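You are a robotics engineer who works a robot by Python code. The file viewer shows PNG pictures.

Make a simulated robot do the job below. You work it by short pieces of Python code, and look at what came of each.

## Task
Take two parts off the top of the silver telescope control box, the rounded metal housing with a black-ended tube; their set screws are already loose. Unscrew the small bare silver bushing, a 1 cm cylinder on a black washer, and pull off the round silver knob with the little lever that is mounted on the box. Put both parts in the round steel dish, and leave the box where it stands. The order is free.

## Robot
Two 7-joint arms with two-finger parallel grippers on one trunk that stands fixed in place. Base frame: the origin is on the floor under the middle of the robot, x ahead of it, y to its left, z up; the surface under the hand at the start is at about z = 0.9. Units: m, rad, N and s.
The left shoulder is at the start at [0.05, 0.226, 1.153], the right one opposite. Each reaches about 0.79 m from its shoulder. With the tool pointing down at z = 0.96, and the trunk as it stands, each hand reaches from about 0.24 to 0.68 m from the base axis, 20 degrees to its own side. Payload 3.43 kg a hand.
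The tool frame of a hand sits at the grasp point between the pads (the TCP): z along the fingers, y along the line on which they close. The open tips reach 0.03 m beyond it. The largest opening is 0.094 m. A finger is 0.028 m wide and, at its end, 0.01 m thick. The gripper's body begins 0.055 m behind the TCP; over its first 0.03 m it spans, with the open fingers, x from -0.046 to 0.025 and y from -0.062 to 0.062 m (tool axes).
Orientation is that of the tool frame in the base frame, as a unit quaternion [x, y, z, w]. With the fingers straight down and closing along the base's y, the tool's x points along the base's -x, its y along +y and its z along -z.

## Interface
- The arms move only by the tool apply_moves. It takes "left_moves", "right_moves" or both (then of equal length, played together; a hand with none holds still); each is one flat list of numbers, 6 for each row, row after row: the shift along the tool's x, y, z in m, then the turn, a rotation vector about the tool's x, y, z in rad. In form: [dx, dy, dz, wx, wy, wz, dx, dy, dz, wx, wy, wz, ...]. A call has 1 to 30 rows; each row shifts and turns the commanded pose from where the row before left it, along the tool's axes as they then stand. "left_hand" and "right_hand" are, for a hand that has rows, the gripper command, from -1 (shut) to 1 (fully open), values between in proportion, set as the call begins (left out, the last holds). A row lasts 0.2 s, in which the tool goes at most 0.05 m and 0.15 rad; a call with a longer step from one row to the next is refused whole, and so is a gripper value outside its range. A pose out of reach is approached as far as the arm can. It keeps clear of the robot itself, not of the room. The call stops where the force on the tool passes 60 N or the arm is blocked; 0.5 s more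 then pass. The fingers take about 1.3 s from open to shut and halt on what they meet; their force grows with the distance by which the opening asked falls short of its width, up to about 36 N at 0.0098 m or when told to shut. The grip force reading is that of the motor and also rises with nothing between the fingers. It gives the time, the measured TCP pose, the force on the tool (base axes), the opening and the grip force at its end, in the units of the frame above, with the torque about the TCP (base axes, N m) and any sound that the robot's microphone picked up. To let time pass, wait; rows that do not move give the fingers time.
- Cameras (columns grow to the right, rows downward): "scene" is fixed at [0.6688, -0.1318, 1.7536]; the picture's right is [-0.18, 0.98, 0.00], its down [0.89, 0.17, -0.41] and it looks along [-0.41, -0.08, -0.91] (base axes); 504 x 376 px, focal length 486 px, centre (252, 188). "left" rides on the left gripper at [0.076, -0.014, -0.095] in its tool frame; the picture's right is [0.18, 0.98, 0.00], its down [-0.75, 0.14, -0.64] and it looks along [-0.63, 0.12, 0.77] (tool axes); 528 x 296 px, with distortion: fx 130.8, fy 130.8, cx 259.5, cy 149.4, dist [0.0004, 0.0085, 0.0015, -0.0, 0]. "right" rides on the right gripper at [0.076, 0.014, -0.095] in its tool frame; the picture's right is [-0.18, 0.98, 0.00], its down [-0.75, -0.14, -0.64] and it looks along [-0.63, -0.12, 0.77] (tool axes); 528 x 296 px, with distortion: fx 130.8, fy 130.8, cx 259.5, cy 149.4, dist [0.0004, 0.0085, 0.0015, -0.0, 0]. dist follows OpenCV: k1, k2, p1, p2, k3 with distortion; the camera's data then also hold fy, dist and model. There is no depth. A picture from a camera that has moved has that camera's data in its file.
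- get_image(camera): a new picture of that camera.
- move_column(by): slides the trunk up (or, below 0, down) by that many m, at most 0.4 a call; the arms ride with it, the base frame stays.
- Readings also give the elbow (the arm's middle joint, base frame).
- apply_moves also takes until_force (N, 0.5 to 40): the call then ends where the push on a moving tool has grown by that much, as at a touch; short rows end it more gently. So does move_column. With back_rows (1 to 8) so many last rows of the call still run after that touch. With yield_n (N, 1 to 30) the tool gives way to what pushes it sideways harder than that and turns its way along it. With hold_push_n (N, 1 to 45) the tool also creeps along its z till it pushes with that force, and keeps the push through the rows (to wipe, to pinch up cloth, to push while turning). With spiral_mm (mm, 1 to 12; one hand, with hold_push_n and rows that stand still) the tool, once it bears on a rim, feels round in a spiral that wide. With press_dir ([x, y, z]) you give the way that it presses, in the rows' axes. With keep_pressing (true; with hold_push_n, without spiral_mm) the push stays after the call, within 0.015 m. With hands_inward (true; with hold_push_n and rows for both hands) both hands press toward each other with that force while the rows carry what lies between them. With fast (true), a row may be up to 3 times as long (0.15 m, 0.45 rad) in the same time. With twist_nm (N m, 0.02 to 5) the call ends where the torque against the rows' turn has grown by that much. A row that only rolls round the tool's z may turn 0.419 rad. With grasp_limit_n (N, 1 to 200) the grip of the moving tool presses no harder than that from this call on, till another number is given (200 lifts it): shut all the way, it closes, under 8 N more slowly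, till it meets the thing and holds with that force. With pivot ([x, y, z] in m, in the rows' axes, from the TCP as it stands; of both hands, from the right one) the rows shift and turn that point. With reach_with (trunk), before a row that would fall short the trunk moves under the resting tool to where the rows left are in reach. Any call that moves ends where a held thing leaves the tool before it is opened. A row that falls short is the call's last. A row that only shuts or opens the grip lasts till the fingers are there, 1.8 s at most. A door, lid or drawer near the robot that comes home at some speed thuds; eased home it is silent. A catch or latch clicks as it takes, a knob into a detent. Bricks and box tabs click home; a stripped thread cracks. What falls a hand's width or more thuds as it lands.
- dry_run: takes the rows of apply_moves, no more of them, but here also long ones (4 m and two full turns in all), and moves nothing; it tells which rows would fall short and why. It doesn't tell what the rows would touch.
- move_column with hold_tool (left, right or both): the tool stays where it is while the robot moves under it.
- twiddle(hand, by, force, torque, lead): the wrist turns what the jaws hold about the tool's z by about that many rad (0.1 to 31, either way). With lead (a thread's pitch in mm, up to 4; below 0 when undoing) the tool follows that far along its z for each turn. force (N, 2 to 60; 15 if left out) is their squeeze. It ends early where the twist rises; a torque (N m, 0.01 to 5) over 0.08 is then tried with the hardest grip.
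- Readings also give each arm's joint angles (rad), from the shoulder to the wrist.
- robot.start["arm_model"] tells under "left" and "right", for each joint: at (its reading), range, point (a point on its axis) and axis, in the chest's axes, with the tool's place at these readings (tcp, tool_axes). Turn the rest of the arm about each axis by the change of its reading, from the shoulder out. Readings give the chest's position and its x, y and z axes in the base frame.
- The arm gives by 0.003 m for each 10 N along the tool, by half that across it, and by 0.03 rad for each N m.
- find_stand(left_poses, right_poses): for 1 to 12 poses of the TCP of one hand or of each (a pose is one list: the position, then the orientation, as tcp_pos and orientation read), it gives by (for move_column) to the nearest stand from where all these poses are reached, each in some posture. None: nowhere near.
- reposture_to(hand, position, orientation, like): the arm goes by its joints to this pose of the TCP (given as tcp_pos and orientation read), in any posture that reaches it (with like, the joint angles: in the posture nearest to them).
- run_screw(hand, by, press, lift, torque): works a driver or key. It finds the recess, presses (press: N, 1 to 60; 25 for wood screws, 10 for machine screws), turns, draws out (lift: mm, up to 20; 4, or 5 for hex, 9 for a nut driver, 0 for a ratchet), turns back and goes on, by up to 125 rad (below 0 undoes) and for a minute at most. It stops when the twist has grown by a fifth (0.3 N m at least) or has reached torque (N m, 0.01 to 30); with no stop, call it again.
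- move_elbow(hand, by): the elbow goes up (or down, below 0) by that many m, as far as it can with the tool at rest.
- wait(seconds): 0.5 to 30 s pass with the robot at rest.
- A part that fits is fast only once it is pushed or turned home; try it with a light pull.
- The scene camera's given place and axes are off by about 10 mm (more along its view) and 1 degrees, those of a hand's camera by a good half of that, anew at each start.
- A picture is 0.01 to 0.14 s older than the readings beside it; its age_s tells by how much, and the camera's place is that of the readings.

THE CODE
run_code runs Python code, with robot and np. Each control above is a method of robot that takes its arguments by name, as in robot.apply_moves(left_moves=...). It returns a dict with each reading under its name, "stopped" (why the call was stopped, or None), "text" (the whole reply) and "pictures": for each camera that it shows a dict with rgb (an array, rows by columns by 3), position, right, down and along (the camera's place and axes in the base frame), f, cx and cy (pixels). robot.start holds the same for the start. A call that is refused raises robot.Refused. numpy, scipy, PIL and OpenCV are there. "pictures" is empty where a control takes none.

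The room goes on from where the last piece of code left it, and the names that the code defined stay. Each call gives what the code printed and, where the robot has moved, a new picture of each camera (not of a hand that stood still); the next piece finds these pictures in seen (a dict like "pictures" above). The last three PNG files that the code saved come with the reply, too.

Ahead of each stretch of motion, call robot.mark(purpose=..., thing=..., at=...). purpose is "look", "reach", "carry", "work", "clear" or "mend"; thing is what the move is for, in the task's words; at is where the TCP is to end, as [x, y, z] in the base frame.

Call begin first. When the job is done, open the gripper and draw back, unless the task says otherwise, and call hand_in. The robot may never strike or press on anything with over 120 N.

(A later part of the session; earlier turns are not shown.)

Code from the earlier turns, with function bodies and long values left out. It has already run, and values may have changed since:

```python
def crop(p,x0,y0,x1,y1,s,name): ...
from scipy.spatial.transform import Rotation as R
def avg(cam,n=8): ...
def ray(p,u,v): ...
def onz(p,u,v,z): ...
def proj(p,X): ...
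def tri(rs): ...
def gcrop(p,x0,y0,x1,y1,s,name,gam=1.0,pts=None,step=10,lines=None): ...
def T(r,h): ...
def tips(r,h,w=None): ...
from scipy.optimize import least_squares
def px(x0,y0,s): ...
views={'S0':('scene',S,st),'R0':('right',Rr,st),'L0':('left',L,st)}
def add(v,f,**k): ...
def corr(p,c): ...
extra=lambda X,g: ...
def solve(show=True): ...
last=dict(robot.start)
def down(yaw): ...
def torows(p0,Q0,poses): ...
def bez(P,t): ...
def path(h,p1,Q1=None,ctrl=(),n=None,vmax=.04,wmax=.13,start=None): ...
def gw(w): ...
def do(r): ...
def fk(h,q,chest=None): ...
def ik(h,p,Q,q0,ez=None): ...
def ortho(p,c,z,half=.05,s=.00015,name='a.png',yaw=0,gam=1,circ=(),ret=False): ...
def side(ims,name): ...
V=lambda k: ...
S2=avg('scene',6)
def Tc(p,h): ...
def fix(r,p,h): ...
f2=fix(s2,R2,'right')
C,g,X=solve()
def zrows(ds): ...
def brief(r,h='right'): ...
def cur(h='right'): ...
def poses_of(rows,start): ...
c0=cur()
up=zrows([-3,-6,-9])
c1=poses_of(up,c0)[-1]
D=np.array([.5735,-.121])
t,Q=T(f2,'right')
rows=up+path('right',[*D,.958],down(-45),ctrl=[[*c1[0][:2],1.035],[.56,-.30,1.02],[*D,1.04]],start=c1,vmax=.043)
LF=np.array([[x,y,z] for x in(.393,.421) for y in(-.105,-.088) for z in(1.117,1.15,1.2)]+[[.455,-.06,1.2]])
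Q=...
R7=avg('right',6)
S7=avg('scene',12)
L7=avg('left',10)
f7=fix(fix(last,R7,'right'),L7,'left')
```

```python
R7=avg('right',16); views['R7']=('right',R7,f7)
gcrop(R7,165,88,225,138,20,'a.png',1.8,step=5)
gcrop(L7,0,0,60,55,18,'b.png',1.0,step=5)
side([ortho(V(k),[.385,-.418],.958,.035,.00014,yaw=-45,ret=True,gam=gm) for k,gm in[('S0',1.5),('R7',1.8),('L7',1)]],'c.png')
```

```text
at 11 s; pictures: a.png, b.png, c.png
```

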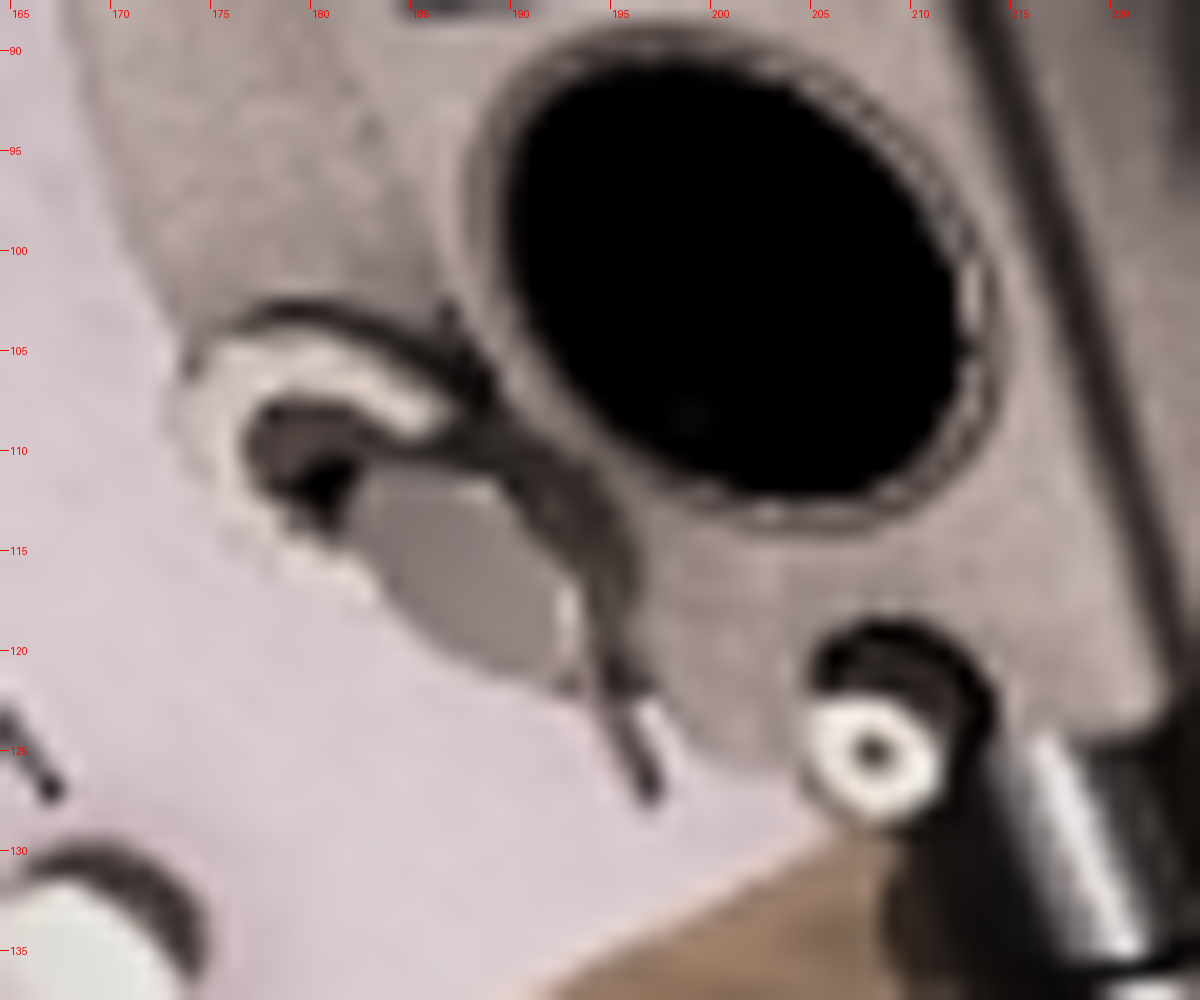

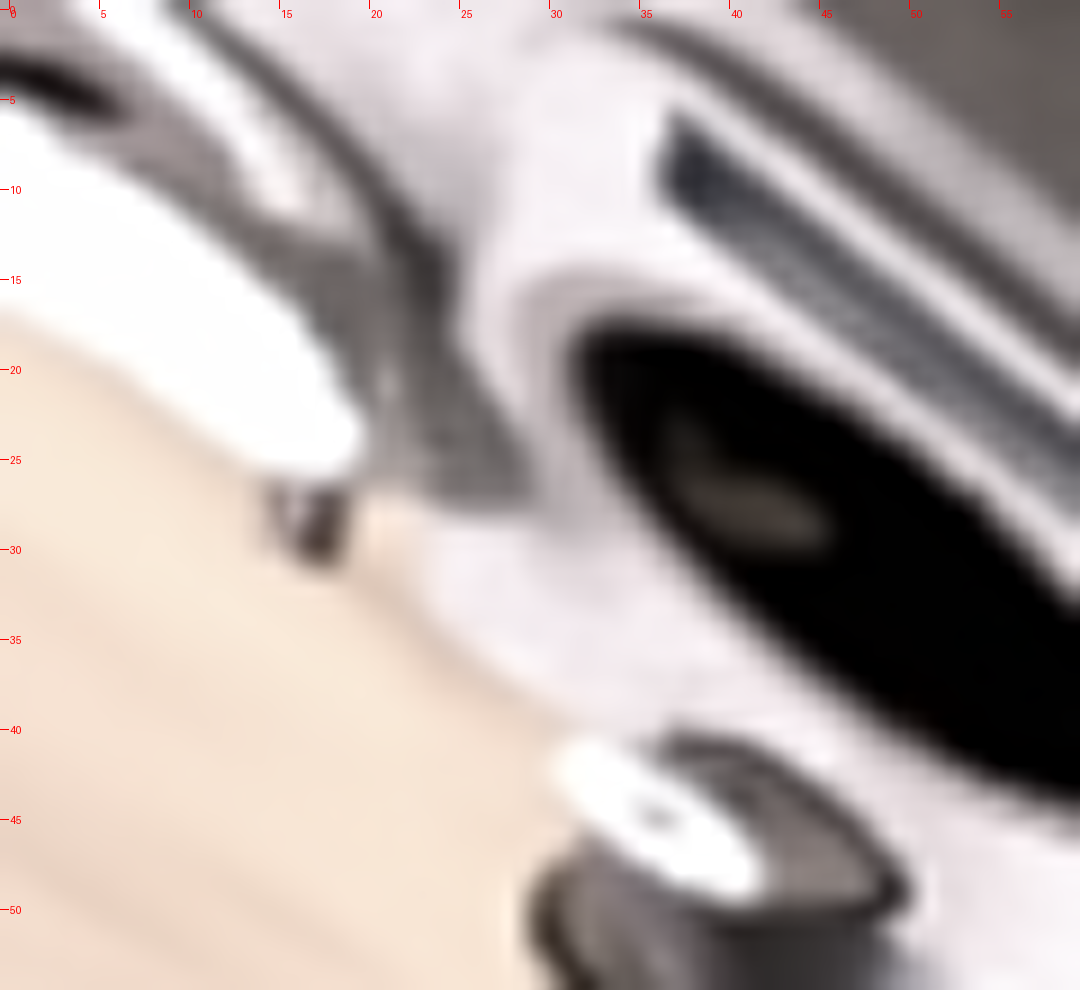

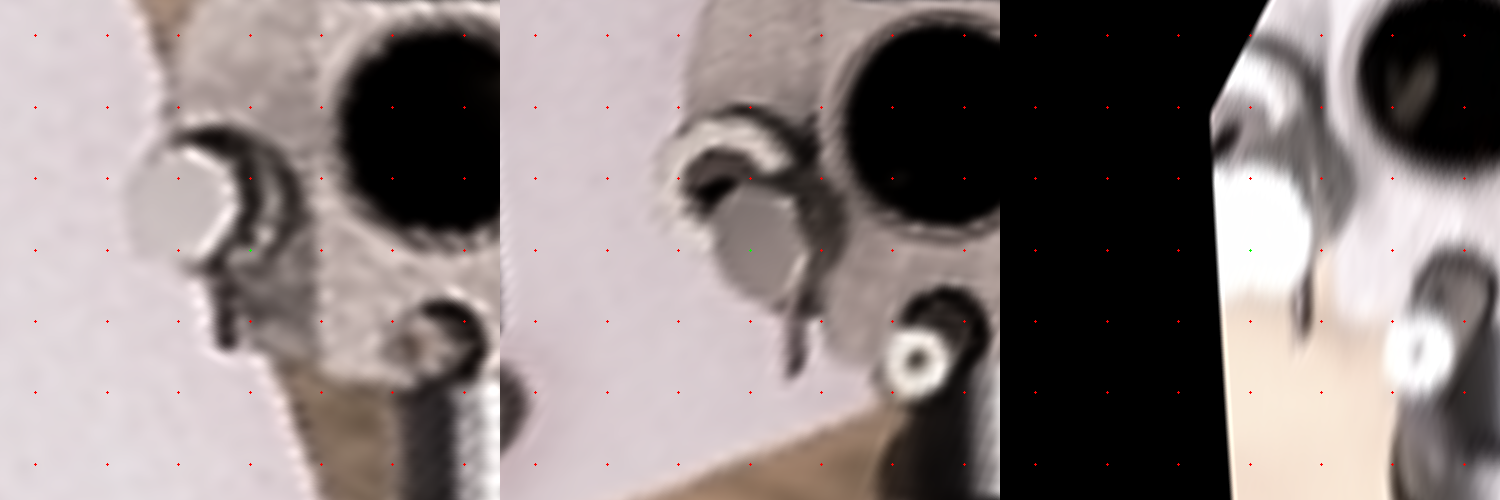

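```python
add('R7',px(165,88,20),bush2=(874,753,.3),hole2=(735,279,.7))
add('L7',px(0,0,18),bush2=(658,817))
add('L7',px(0,0,10),hole2=(484,318,1.2))
add('R6',px(225,65,9),bush2=(606,672))
add('S6',px(85,160,10),bush2=(424,617),hole2=(586,541))
add('R7',px(170,40,6),p3=(925,500))
C,g,X=solve(False); print(C,g,{k:X[k] for k in('bush','bush2','hole','hole2','knob','l3')})
def cyl(c,n,r,h,m=40):
    n=np.array(n,float)/np.linalg.norm(n); a=np.cross(n,[1,0,0]); a/=np.linalg.norm(a); b=np.cross(n,a)
    t=np.linspace(0,2*np.pi,m); ring=c+r*(np.outer(np.cos(t),a)+np.outer(np.sin(t),b)); return ring,ring-n*h
def fitcirc(edges,r=None):
    def res(x):
        n=np.array([x[3],x[4],1]); n/=np.linalg.norm(n); o_=[]
        for vw,uv in edges:
            o,d=ray(V(vw),*uv); p=o+d*((x[:3]-o)@n)/(d@n); o_.append(np.linalg.norm(p-x[:3])-(r or x[5]))
        return np.r_[o_,(x[5]-.008)*.5]*1000
    s=least_squares(res,[.385,-.418,.958,-.2,-.2,.008],x_scale=[.001]*3+[.1,.1,.001]); return s.x,s.fun
fa,fb=px(165,88,20),px(0,0,18)
E=[('R7',fa(*p)) for p in[(345,510),(365,470),(420,460),(495,478),(550,535),(583,600),(580,665),(540,690),(470,672),(405,627),(362,565)]]+[('L7',fb(*p)) for p in[(5,115),(110,170),(210,240),(300,330),(362,430),(320,475),(220,445),(110,375),(5,305)]]
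x,e=fitcirc(E); print(x,e.round(1))
gcrop(R7,155,88,225,148,16,'a.png',1.8,step=5,lines=[proj(V('R7'),c) for c in cyl(x[:3],[x[3],x[4],1],x[5],.008)])
gcrop(L7,0,0,60,55,18,'b.png',1.0,step=5,lines=[proj(V('L7'),c) for c in cyl(x[:3],[x[3],x[4],1],x[5],.008)])
print('twin top',tri([ray(V('R1'),*px(215,50,9)(87,717)),ray(V('R2'),*px(80,25,6)(833,716)),ray(V('S0'),*px(70,165,8)(133,256))]))
print('stub hole',tri([ray(V('R7'),*fa(328,492)),ray(V('L7'),*fb(40,90))]))
print('lever tip',tri([ray(V('R7'),*fa(652,800)),ray(V('L7'),*fb(310,560))]))
```

```text
{'scene': array([-0.0044, -0.0072, -0.0027, -0.0032, -0.0041,  0.0026]), 'right': array([-0.0021,  0.0017,  0.0034, -0.0188,  0.0088,  0.    ]), 'left': array([-0.0034, -0.0066, -0.0018, -0.0025,  0.0013, -0.0095])} [0.8996 0.0136] {'bush': array([ 0.4111, -0.4116,  0.9576]), 'bush2': array([ 0.412 , -0.4126,  0.9571]), 'hole': array([ 0.3889, -0.3893,  0.9499]), 'hole2': array([ 0.3904, -0.3894,  0.951 ]), 'knob': array([ 0.3723, -0.4218,  0.9545]), 'l3': array([ 0.3857, -0.3677,  0.9499])}
[ 0.3847 -0.4171  0.9568 -0.2137 -0.0281  0.0084] [ 0.1  0.  -0.6 -0.  -0.2  0.2  0.7  0.3 -0.9 -1.1 -0.8  1.4  0.3 -0.1
 -0.3  0.2 -0.1 -0.4 -0.4  1.6  0.2]
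twin top (array([ 0.3608, -0.5204,  0.9054]), [np.float64(0.00039609901640247103), np.float64(0.0003179501338220312), np.float64(9.564195425647016e-05)])
stub hole (array([ 0.374 , -0.4233,  0.9482]), [np.float64(8.500967850787976e-05), np.float64(8.500967850790145e-05)])
lever tip (array([ 0.4012, -0.4338,  0.9481]), [np.float64(0.00029708461006156683), np.float64(0.00029708461006175044)])
at 11 s; pictures: a.png, b.png
```

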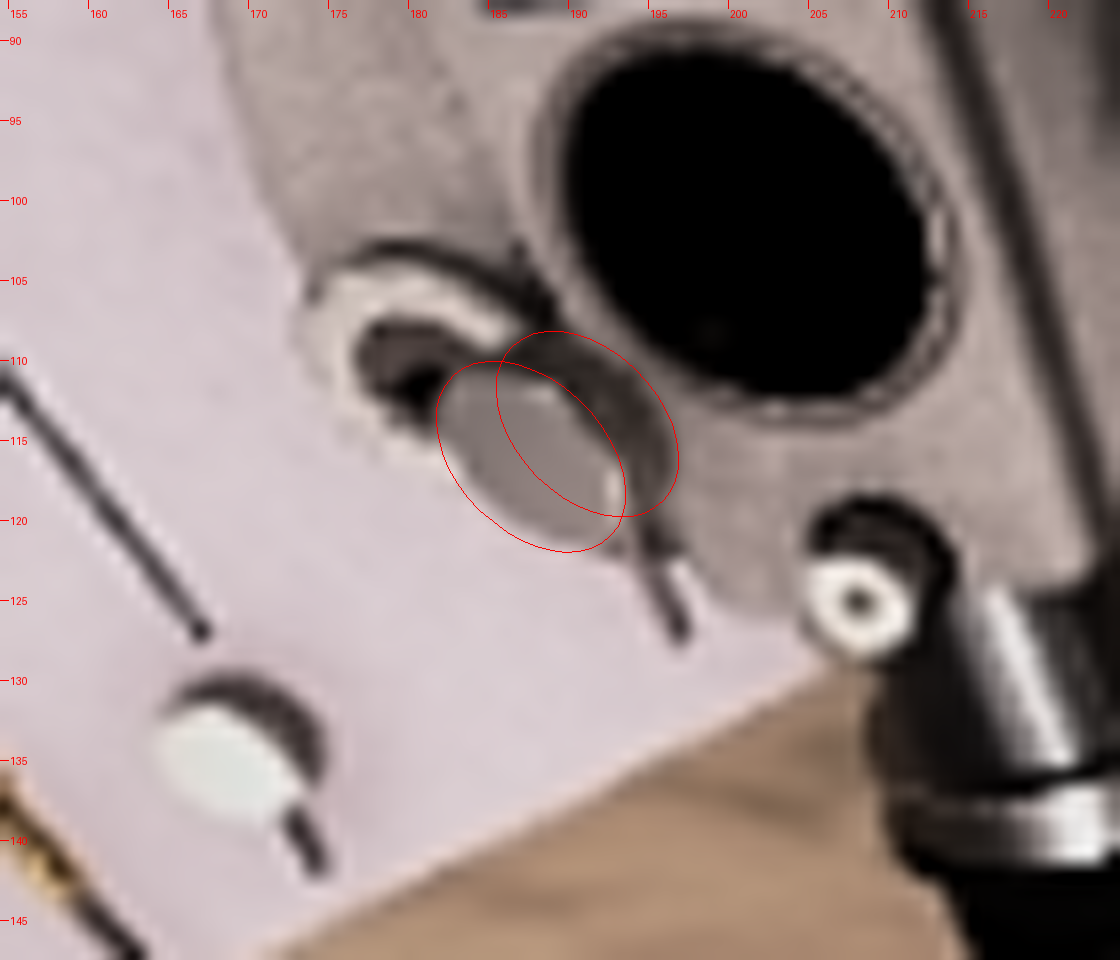

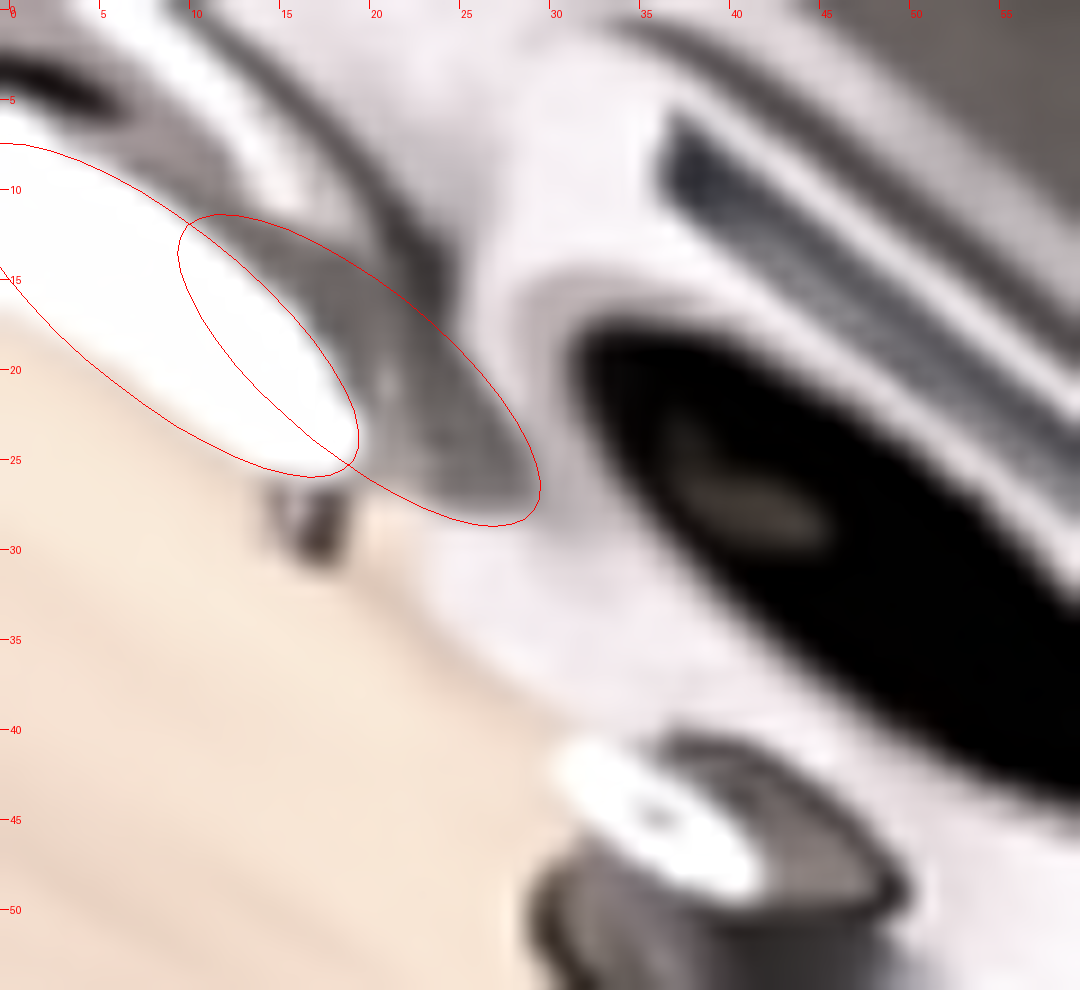

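```python
robot.mark(purpose='mend',thing='round silver knob with the little lever',at=[.3842,-.4139,.982])
c0=cur()
rows=path('right',[.3842,-.4139,.997],down(-32),ctrl=[[.3842,-.4139,1.028]],start=c0,vmax=.025)
r=brief(robot.apply_moves(right_moves=rows,right_hand=gw(.027)))
def snap(i,n=8,cs=('right','scene','left')):
    P_={c:avg(c,n) for c in cs}; f=fix(last,P_['right'],'right')
    for c in cs: views[c[0].upper()+str(i)]=(c,P_[c],f)
    t,Q=T(f,'right'); print('tool',t,'z',Q.apply([0,0,1]),'yaw',np.degrees(np.arctan2(*Q.apply([-1,0,0])[1::-1]))); return f
f8=snap(8)
kx=x.copy()
gcrop(V('R8'),230,95,300,150,16,'a.png',.7,step=5,lines=[proj(V('R8'),c) for c in cyl(kx[:3],[kx[3],kx[4],1],kx[5],.008)][:1])
gcrop(V('L8'),0,0,60,55,16,'b.png',.8,step=5,pts=proj(V('L8'),tips(f8,'right')))
gcrop(V('S8'),100,175,170,245,14,'c.png',.8,pts=proj(V('S8'),tips(f8,'right')))
```

```text
{'stopped': None, 't': 13.0, 'right_tcp_pos': [0.3821, -0.4124, 0.9954], 'right_orientation': [0.276, 0.961, -0.002, 0.002], 'right_wrist_force': [0.2, -0.2, 0.6], 'right_torque': [0.02, 0.01, -0.03], 'right_grip_width': 0.0269, 'right_grasp_force': 0.0, 'right_joint angles': [1.21, 1.417, -1.063, 1.897, -1.578, 1.731, -2.117], 'right_elbow': [0.1128, -0.5239, 1.1422], "right joints allow a turn about the tool's z of": [5.061, -0.873]}
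["right joints allow a turn about the tool's z of: [5.061, -0.873]"]
tool [ 0.381  -0.4133  0.997 ] z [ 0.0003 -0.0039 -1.    ] yaw -32.05843177702733
at 13 s; pictures: scene, right, a.png, b.png, c.png
```

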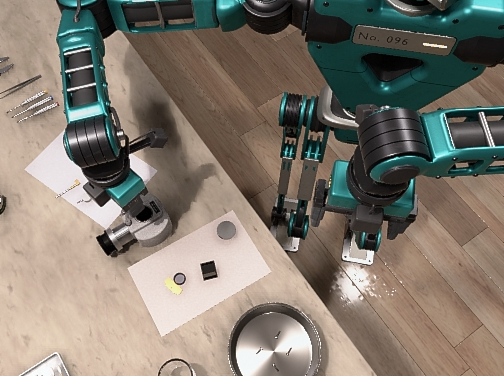

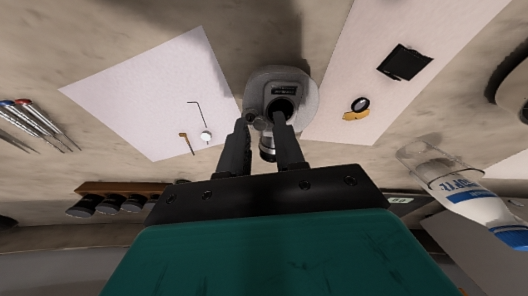

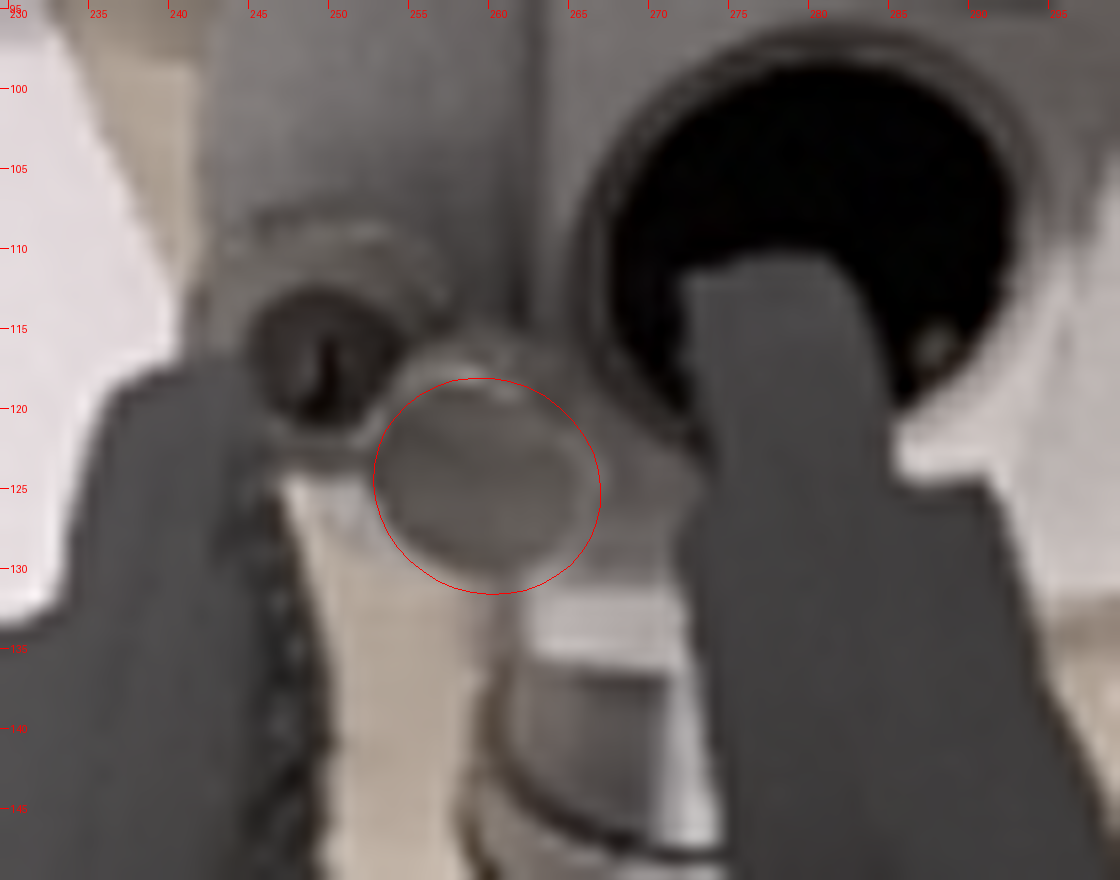

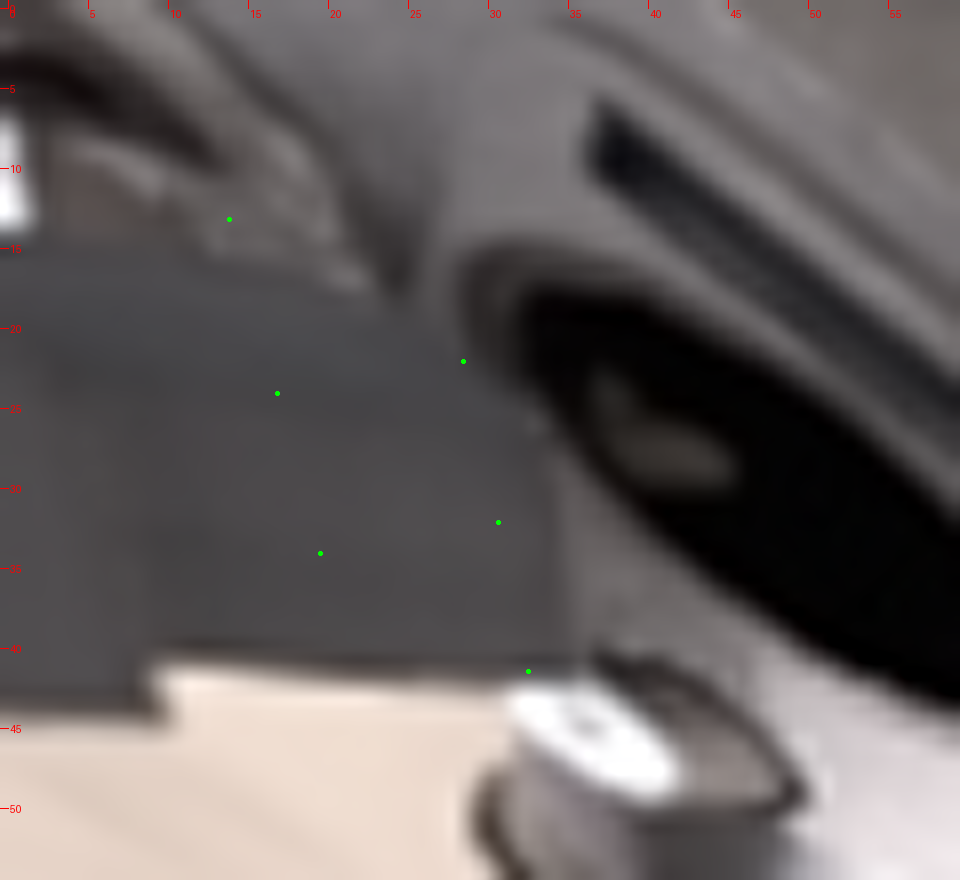

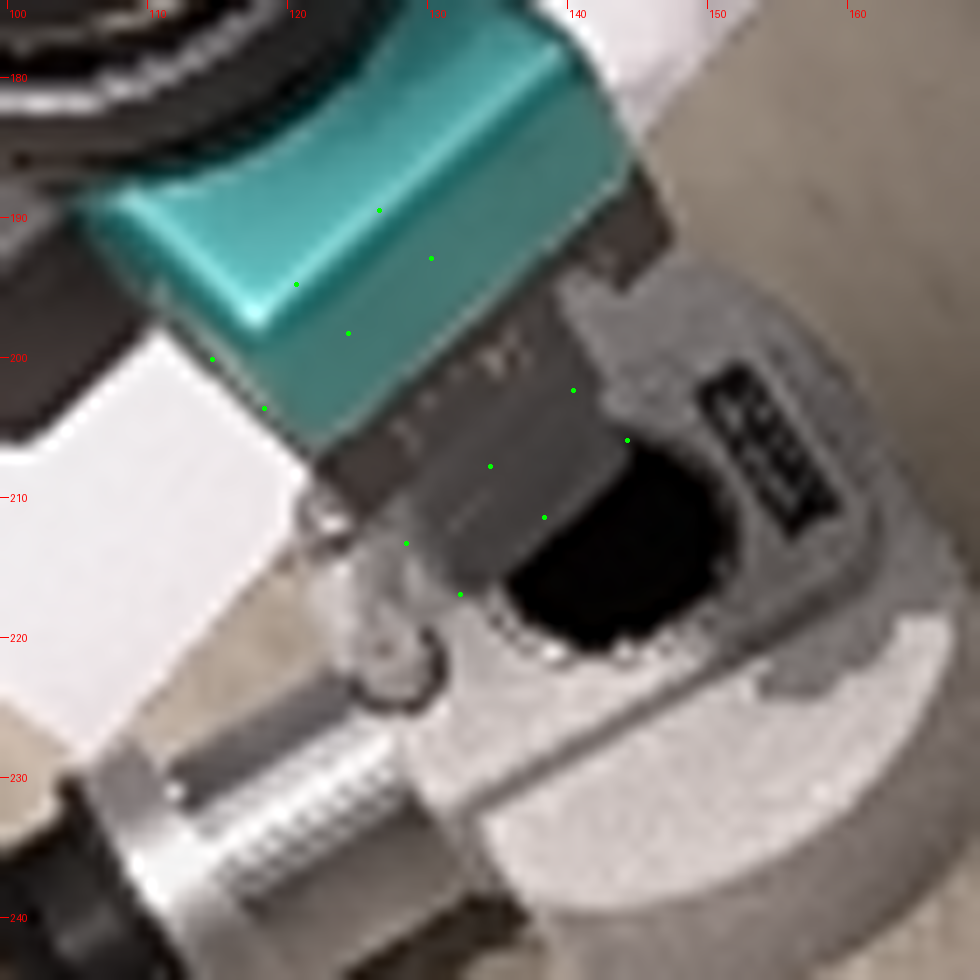

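```python
R8=avg('right',24); views['R8']=('right',R8,f8)
fc=px(230,95,16)
E2=E[:11]+E[12:18]+[('R8',fc(*p)) for p in[(378,480),(400,420),(460,385),(530,395),(575,445),(585,500),(560,550),(490,578),(420,555)]]
kx,e=fitcirc(E2); print(kx,e.round(1))
def stretch(p,lo,hi):
    q=dict(p); q['rgb']=np.clip((p['rgb']-lo)/(hi-lo)*255,0,255); return q
gcrop(stretch(V('R8'),20,110),235,100,285,145,20,'a.png',1,step=5)
gcrop(stretch(V('R8'),20,110),235,100,285,145,20,'b.png',1,step=5,lines=[proj(V('R8'),c) for c in cyl(kx[:3],[kx[3],kx[4],1],.008,.008)])
t,Q=T(f8,'right'); n=np.array([kx[3],kx[4],1]); n/=np.linalg.norm(n)
print('top',Q.inv().apply(kx[:3]-t),'mid',Q.inv().apply(kx[:3]-n*.004-t),'n',Q.inv().apply(n),'bush',Q.inv().apply(X['bush2']-t),'hole',Q.inv().apply(X['hole2']-t),'lever',Q.inv().apply(np.array([.4012,-.4338,.9481])-t),'stub',Q.inv().apply(np.array([.3735,-.4228,.9482])-t))
```

```text
[ 0.3848 -0.4177  0.9557 -0.1689 -0.0893  0.0082] [ 0.5  0.4 -0.1  0.4 -0.1  0.   0.6  0.8  0.1 -0.  -0.   0.4  0.1 -0.2
  0.1  0.   0.6 -0.4 -0.5 -0.1  0.1 -0.3 -0.5 -0.6 -0.6 -0.5  0.1]
top [-0.0054 -0.0016  0.0413] mid [-0.0058 -0.001   0.0452] n [ 0.0918 -0.1655 -0.9819] bush [-0.0258  0.0171  0.04  ] hole [0.0048 0.0254 0.046 ] lever [-0.0279 -0.0065  0.049 ] stub [ 0.0015 -0.0119  0.0489]
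at 13 s; pictures: a.png, b.png
```

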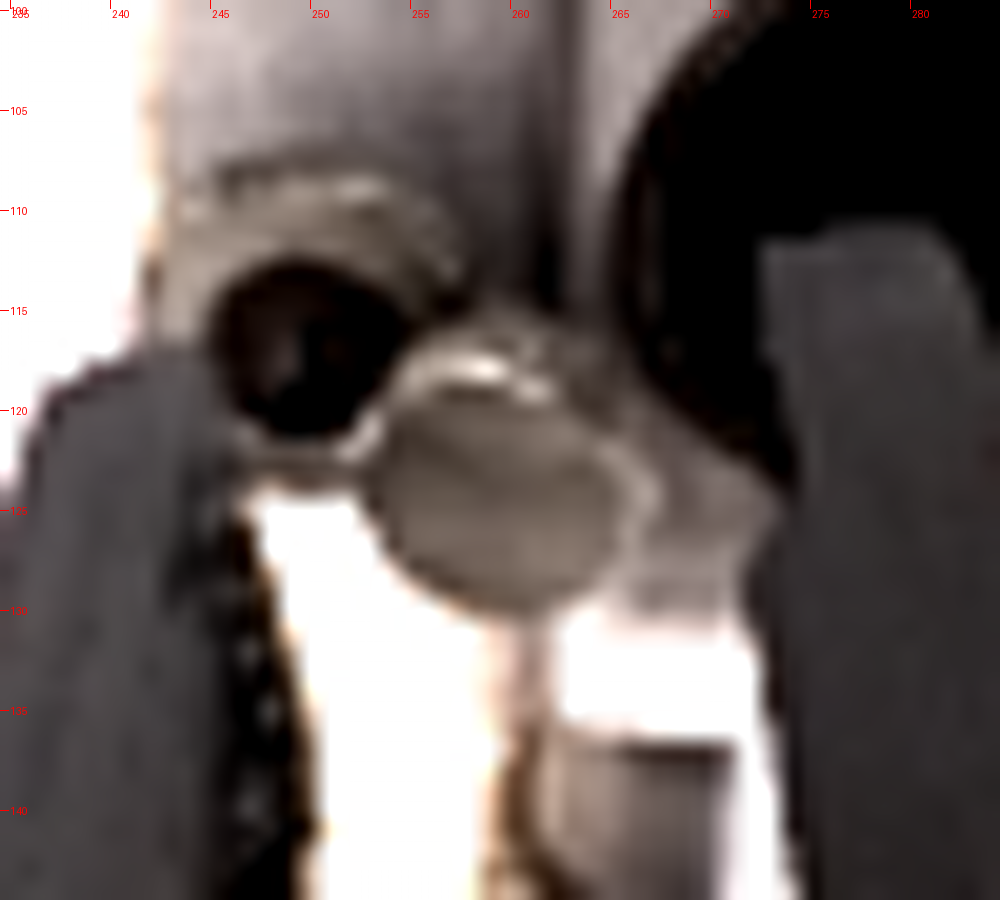

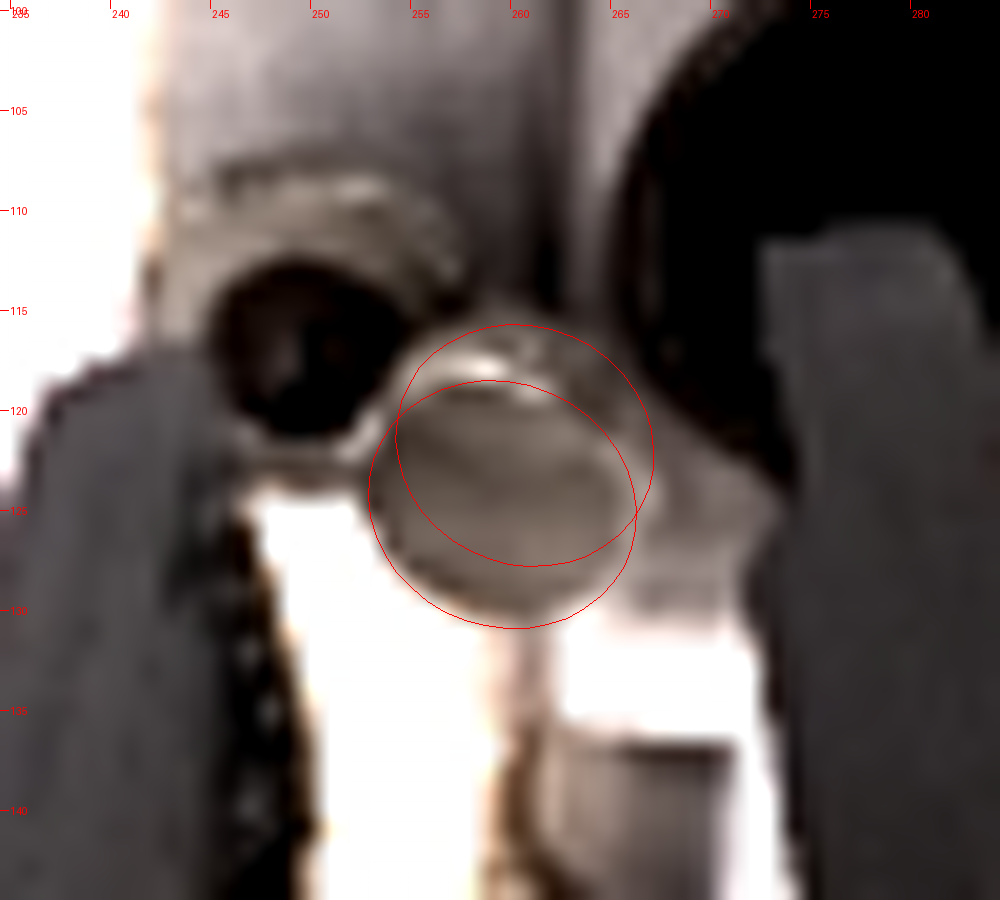

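```python
t,Q=T(f8,'right'); tip=np.array([0,0,.031]); poses=[]
for a,b in[(.2,.1),(.55,.3),(.85,.55),(1,.8),(1,1)]:
    Qi=Q*R.from_rotvec([-.14*a,0,0]); pt=t+Q.apply([-.0025*a,-.0011*a,.031+.0125*b]); poses.append((pt-Qi.apply(tip),Qi))
rows=torows(t,Q,poses)+zrows([1.2,.8,.7,.7,.7,.7,.7,.7])
robot.mark(purpose='mend',thing='round silver knob with the little lever',at=[float(v) for v in poses[-1][0]-[0,0,.004]])
r=brief(robot.apply_moves(right_moves=rows,right_hand=gw(.0235),until_force=3))
f9=snap(9,10)
gcrop(stretch(V('R9'),15,130),232,100,292,150,18,'a.png',1,step=5,lines=[proj(V('R9'),c) for c in cyl(kx[:3],[kx[3],kx[4],1],.008,.008)][:1])
gcrop(V('L9'),0,0,60,55,16,'b.png',.8,step=5)
t,Q=T(f9,'right'); print('top',Q.inv().apply(kx[:3]-t))
```

```text
{'stopped': "stopped in row 6 (right hand): the force on the tool changed by as much as was asked; the commanded pose now lies on the row's line, as far along as the tool got", 't': 14.7, 'right_tcp_pos': [0.3826, -0.4183, 0.9874], 'right_orientation': [0.275, 0.959, 0.065, 0.019], 'right_wrist_force': [0.0, 0.0, 0.3], 'right_torque': [-0.01, -0.01, -0.01], 'right_grip_width': 0.0228, 'right_grasp_force': 0.2, 'right_joint angles': [1.157, 1.503, -1.066, 1.883, -1.487, 1.557, -2.206], 'right_elbow': [0.0891, -0.5262, 1.1478], "right joints allow a turn about the tool's z of": [5.061, -0.698]}
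["right joints allow a turn about the tool's z of: [5.061, -0.698]", "stopped in row 6 (right hand): the force on the tool changed by as much as was asked; the commanded pose now lies on the row's line, as far along as the tool got"]
tool [ 0.3829 -0.4189  0.9864] z [ 0.0722  0.1168 -0.9905] yaw -32.00061657486001
top [-0.0009 -0.0022  0.0307]
at 15 s; pictures: scene, right, a.png, b.png
```

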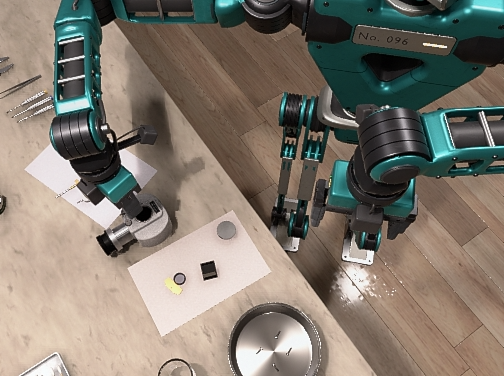

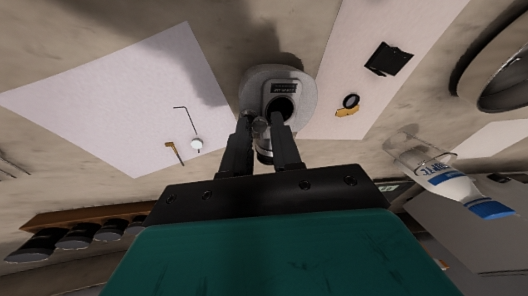

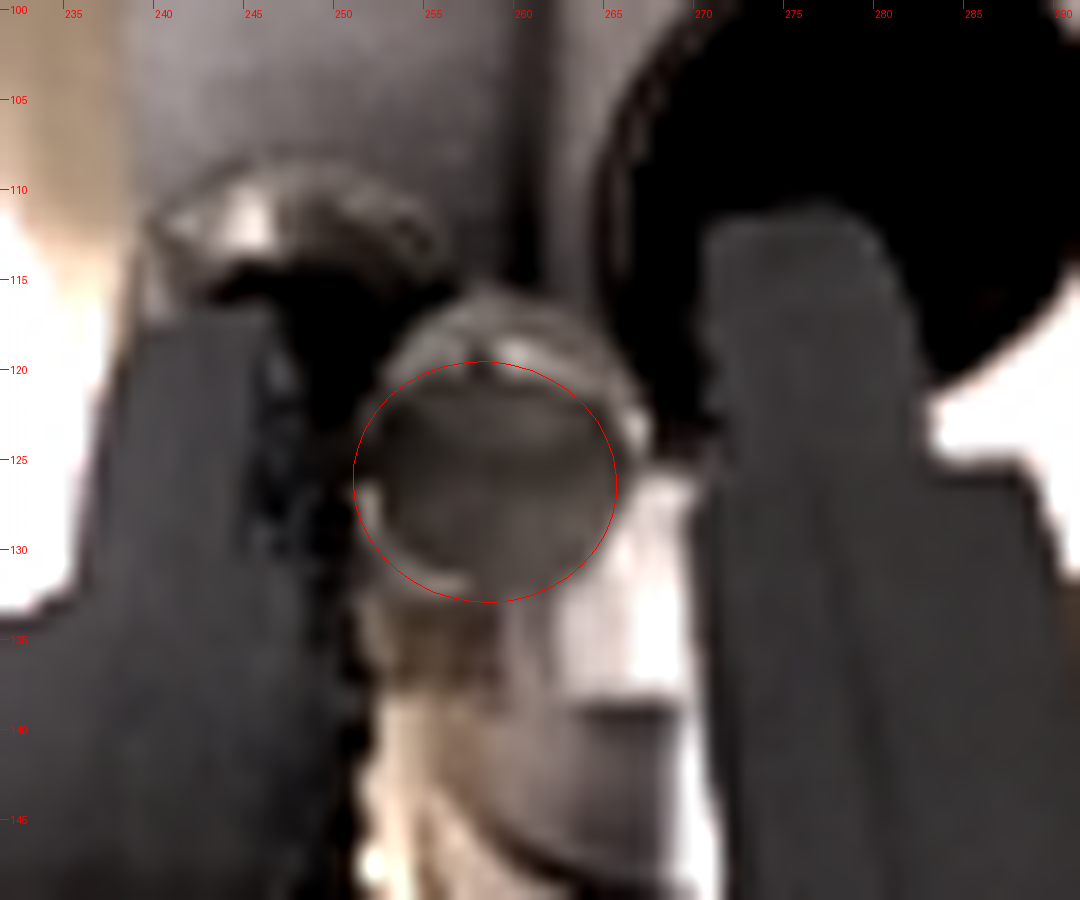

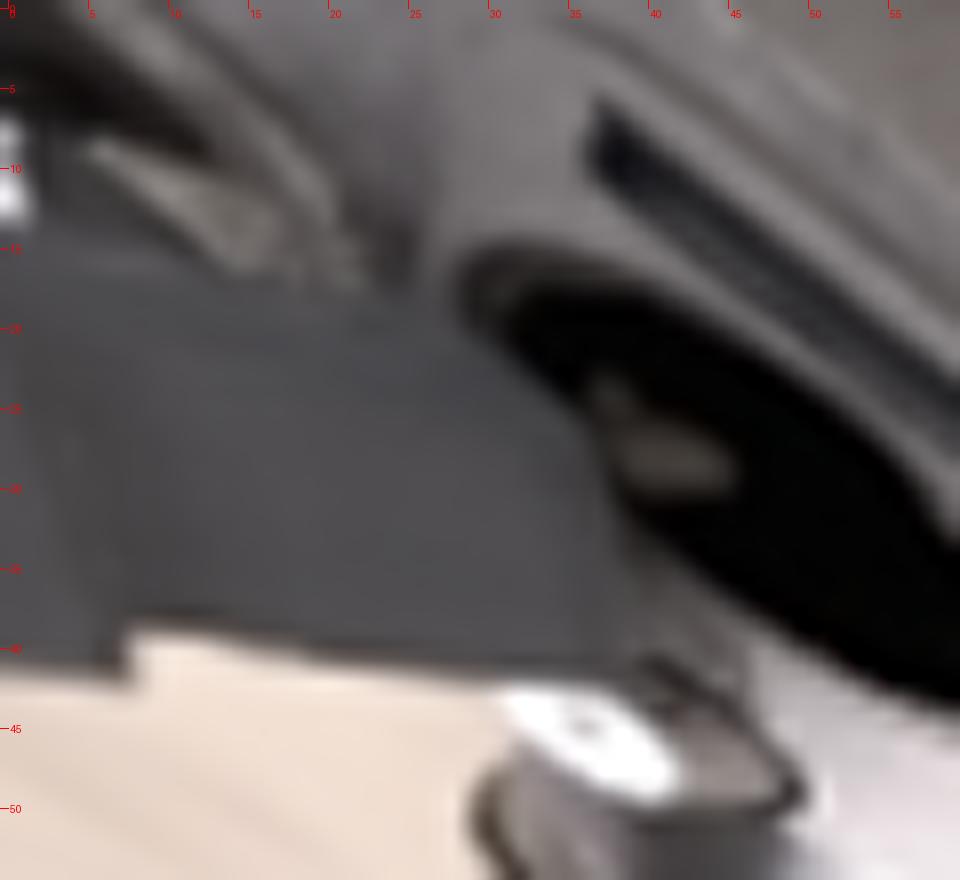

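```python
t,Q=T(f9,'right')
print('bush',Q.inv().apply(X['bush2']-t),'stub',Q.inv().apply(np.array([.3732,-.4226,.947])-t))
def fing(f,s,zt=.031):
    t,Q=T(f,'right'); w=f['right_grip_width']/2
    return t+Q.apply([[-.014,s*w,zt],[.014,s*w,zt],[.014,s*(w+.01),zt],[-.014,s*(w+.01),zt],[-.014,s*w,zt],[-.014,s*w,zt-.015]])
def ov(k,f): return [proj(V(k),c) for c in [fing(f,1),fing(f,-1),*cyl(X['bush2'],[0,0,1],.005,.007)]]
gcrop(stretch(V('L9'),10,140),0,0,60,55,16,'a.png',1,step=5,lines=ov('L9',f9))
gcrop(V('S9'),110,190,160,235,20,'b.png',.8,lines=ov('S9',f9))
side([ortho(stretch(V(k),0,hi),[.3732,-.4226],.947,.02,.0001,yaw=-45,ret=True,gam=.7,circ=[.0055,.0105]) for k,hi in[('R7',255),('R8',110),('R9',110),('L7',255)]],'c.png')
```

```text
bush [-0.0213  0.0166  0.0319] stub [ 0.0063 -0.0136  0.0379]
at 15 s; pictures: a.png, b.png, c.png
```

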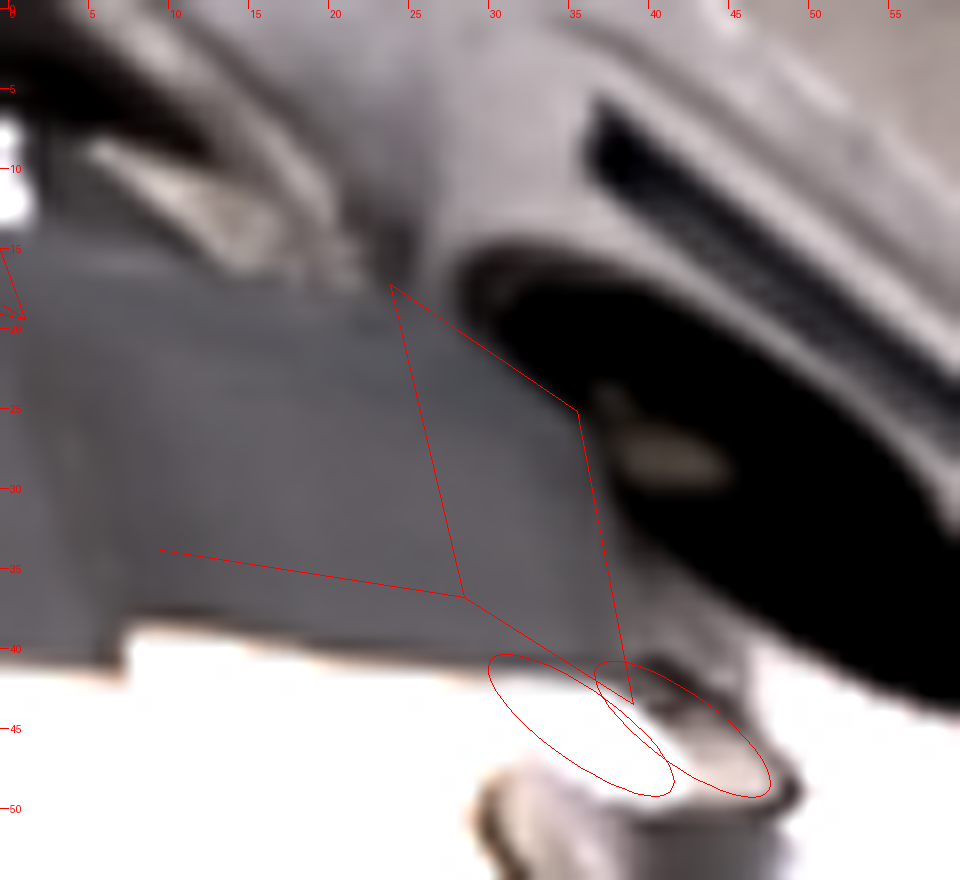

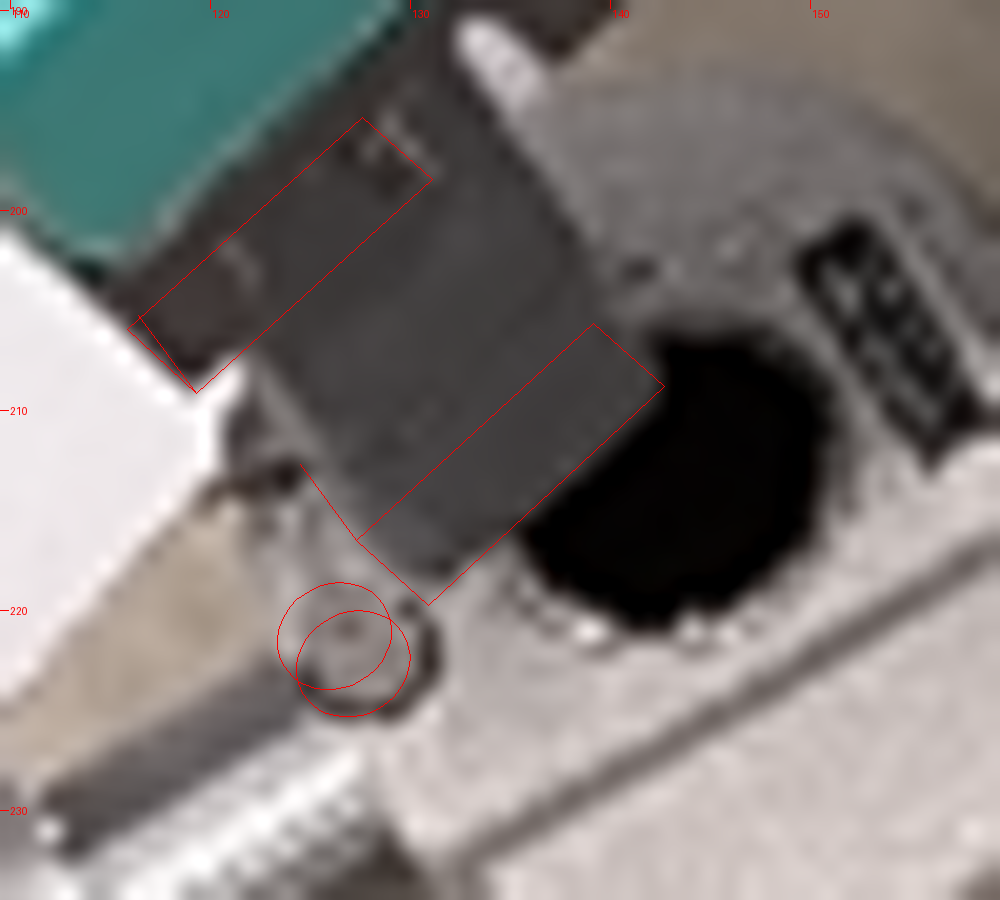

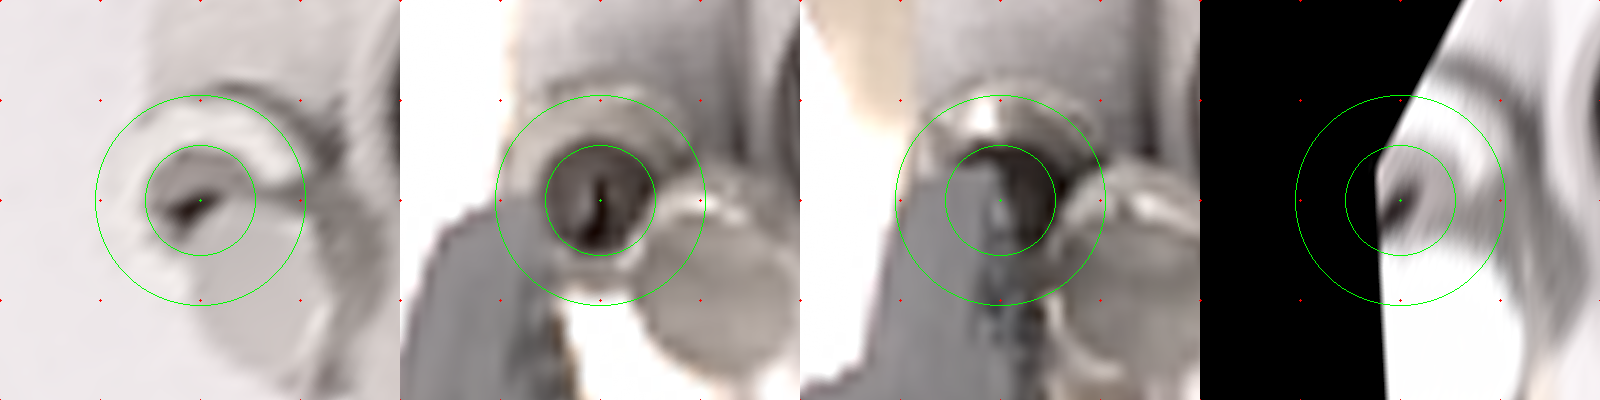

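```python
t,Q=T(f9,'right'); tp0=t+Q.apply(tip)
Qn=down(6)*R.from_rotvec([-.08,0,0]); tp1=np.array([.3774,-.4186,.9605]); rv=(Q.inv()*Qn).as_rotvec(); poses=[]
for a,z in[(0,.960),(.08,.963),(.26,.9635),(.46,.9635),(.66,.963),(.85,.962),(.96,.961),(1,.9605)]:
    Qi=Q*R.from_rotvec(rv*a); pt=tp0+(tp1-tp0)*a; pt[2]=z; poses.append((pt-Qi.apply(tip),Qi))
rows=torows(t,Q,poses)
d=robot.dry_run(right_moves=rows+zrows([12]))['text']; print(d)
if d.startswith('every'):
    robot.mark(purpose='mend',thing='round silver knob with the little lever',at=[float(v) for v in poses[-1][0]-[0,0,.01]])
    r=brief(robot.apply_moves(right_moves=rows,right_hand=gw(.0265)))
    f10=snap(10,12)
    t,Q=T(f10,'right')
    PT={'top':kx[:3],'mid':kx[:3]-n*.004,'shaft':np.array([.3732,-.4226,.953]),'lever':np.array([.4012,-.4338,.9481]),'bush':X['bush2']}
    print({k:Q.inv().apply(v-t) for k,v in PT.items()})
    gcrop(stretch(V('R10'),10,170),232,100,292,150,18,'a.png',.8,step=5,lines=[proj(V('R10'),c) for c in [cyl(kx[:3],n,.008,.008)[0],fing(f10,1,.041)[:5],fing(f10,-1,.041)[:5]]],pts=proj(V('R10'),list(PT.values())))
    gcrop(V('S10'),110,185,160,235,18,'b.png',.8,lines=ov('S10',f10))
```

```text
every row is in reach
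{'stopped': None, 't': 16.5, 'right_tcp_pos': [0.3761, -0.4203, 0.9916], 'right_orientation': [-0.05, 0.998, 0.04, -0.003], 'right_wrist_force': [-0.2, 0.6, -0.8], 'right_torque': [0.05, 0.02, -0.03], 'right_grip_width': 0.0271, 'right_grasp_force': 0.0, 'right_joint angles': [1.155, 1.457, -1.035, 1.854, -1.503, 1.679, -2.852], 'right_elbow': [0.1012, -0.5274, 1.1423], "right joints allow a turn about the tool's z of": [5.76, 0.0]}
["right joints allow a turn about the tool's z of: [5.76, 0.0]"]
tool [ 0.3778 -0.4217  0.9903] z [-0.0091  0.0796 -0.9968] yaw 5.865437375817116
{'top': array([-0.0074,  0.0005,  0.0347]), 'mid': array([-0.0081,  0.0004,  0.0386]), 'shaft': array([ 0.0046, -0.0034,  0.0371]), 'lever': array([-0.0221, -0.0178,  0.0409]), 'bush': array([-0.035 ,  0.0029,  0.0335])}
at 17 s; pictures: scene, right, a.png, b.png
```

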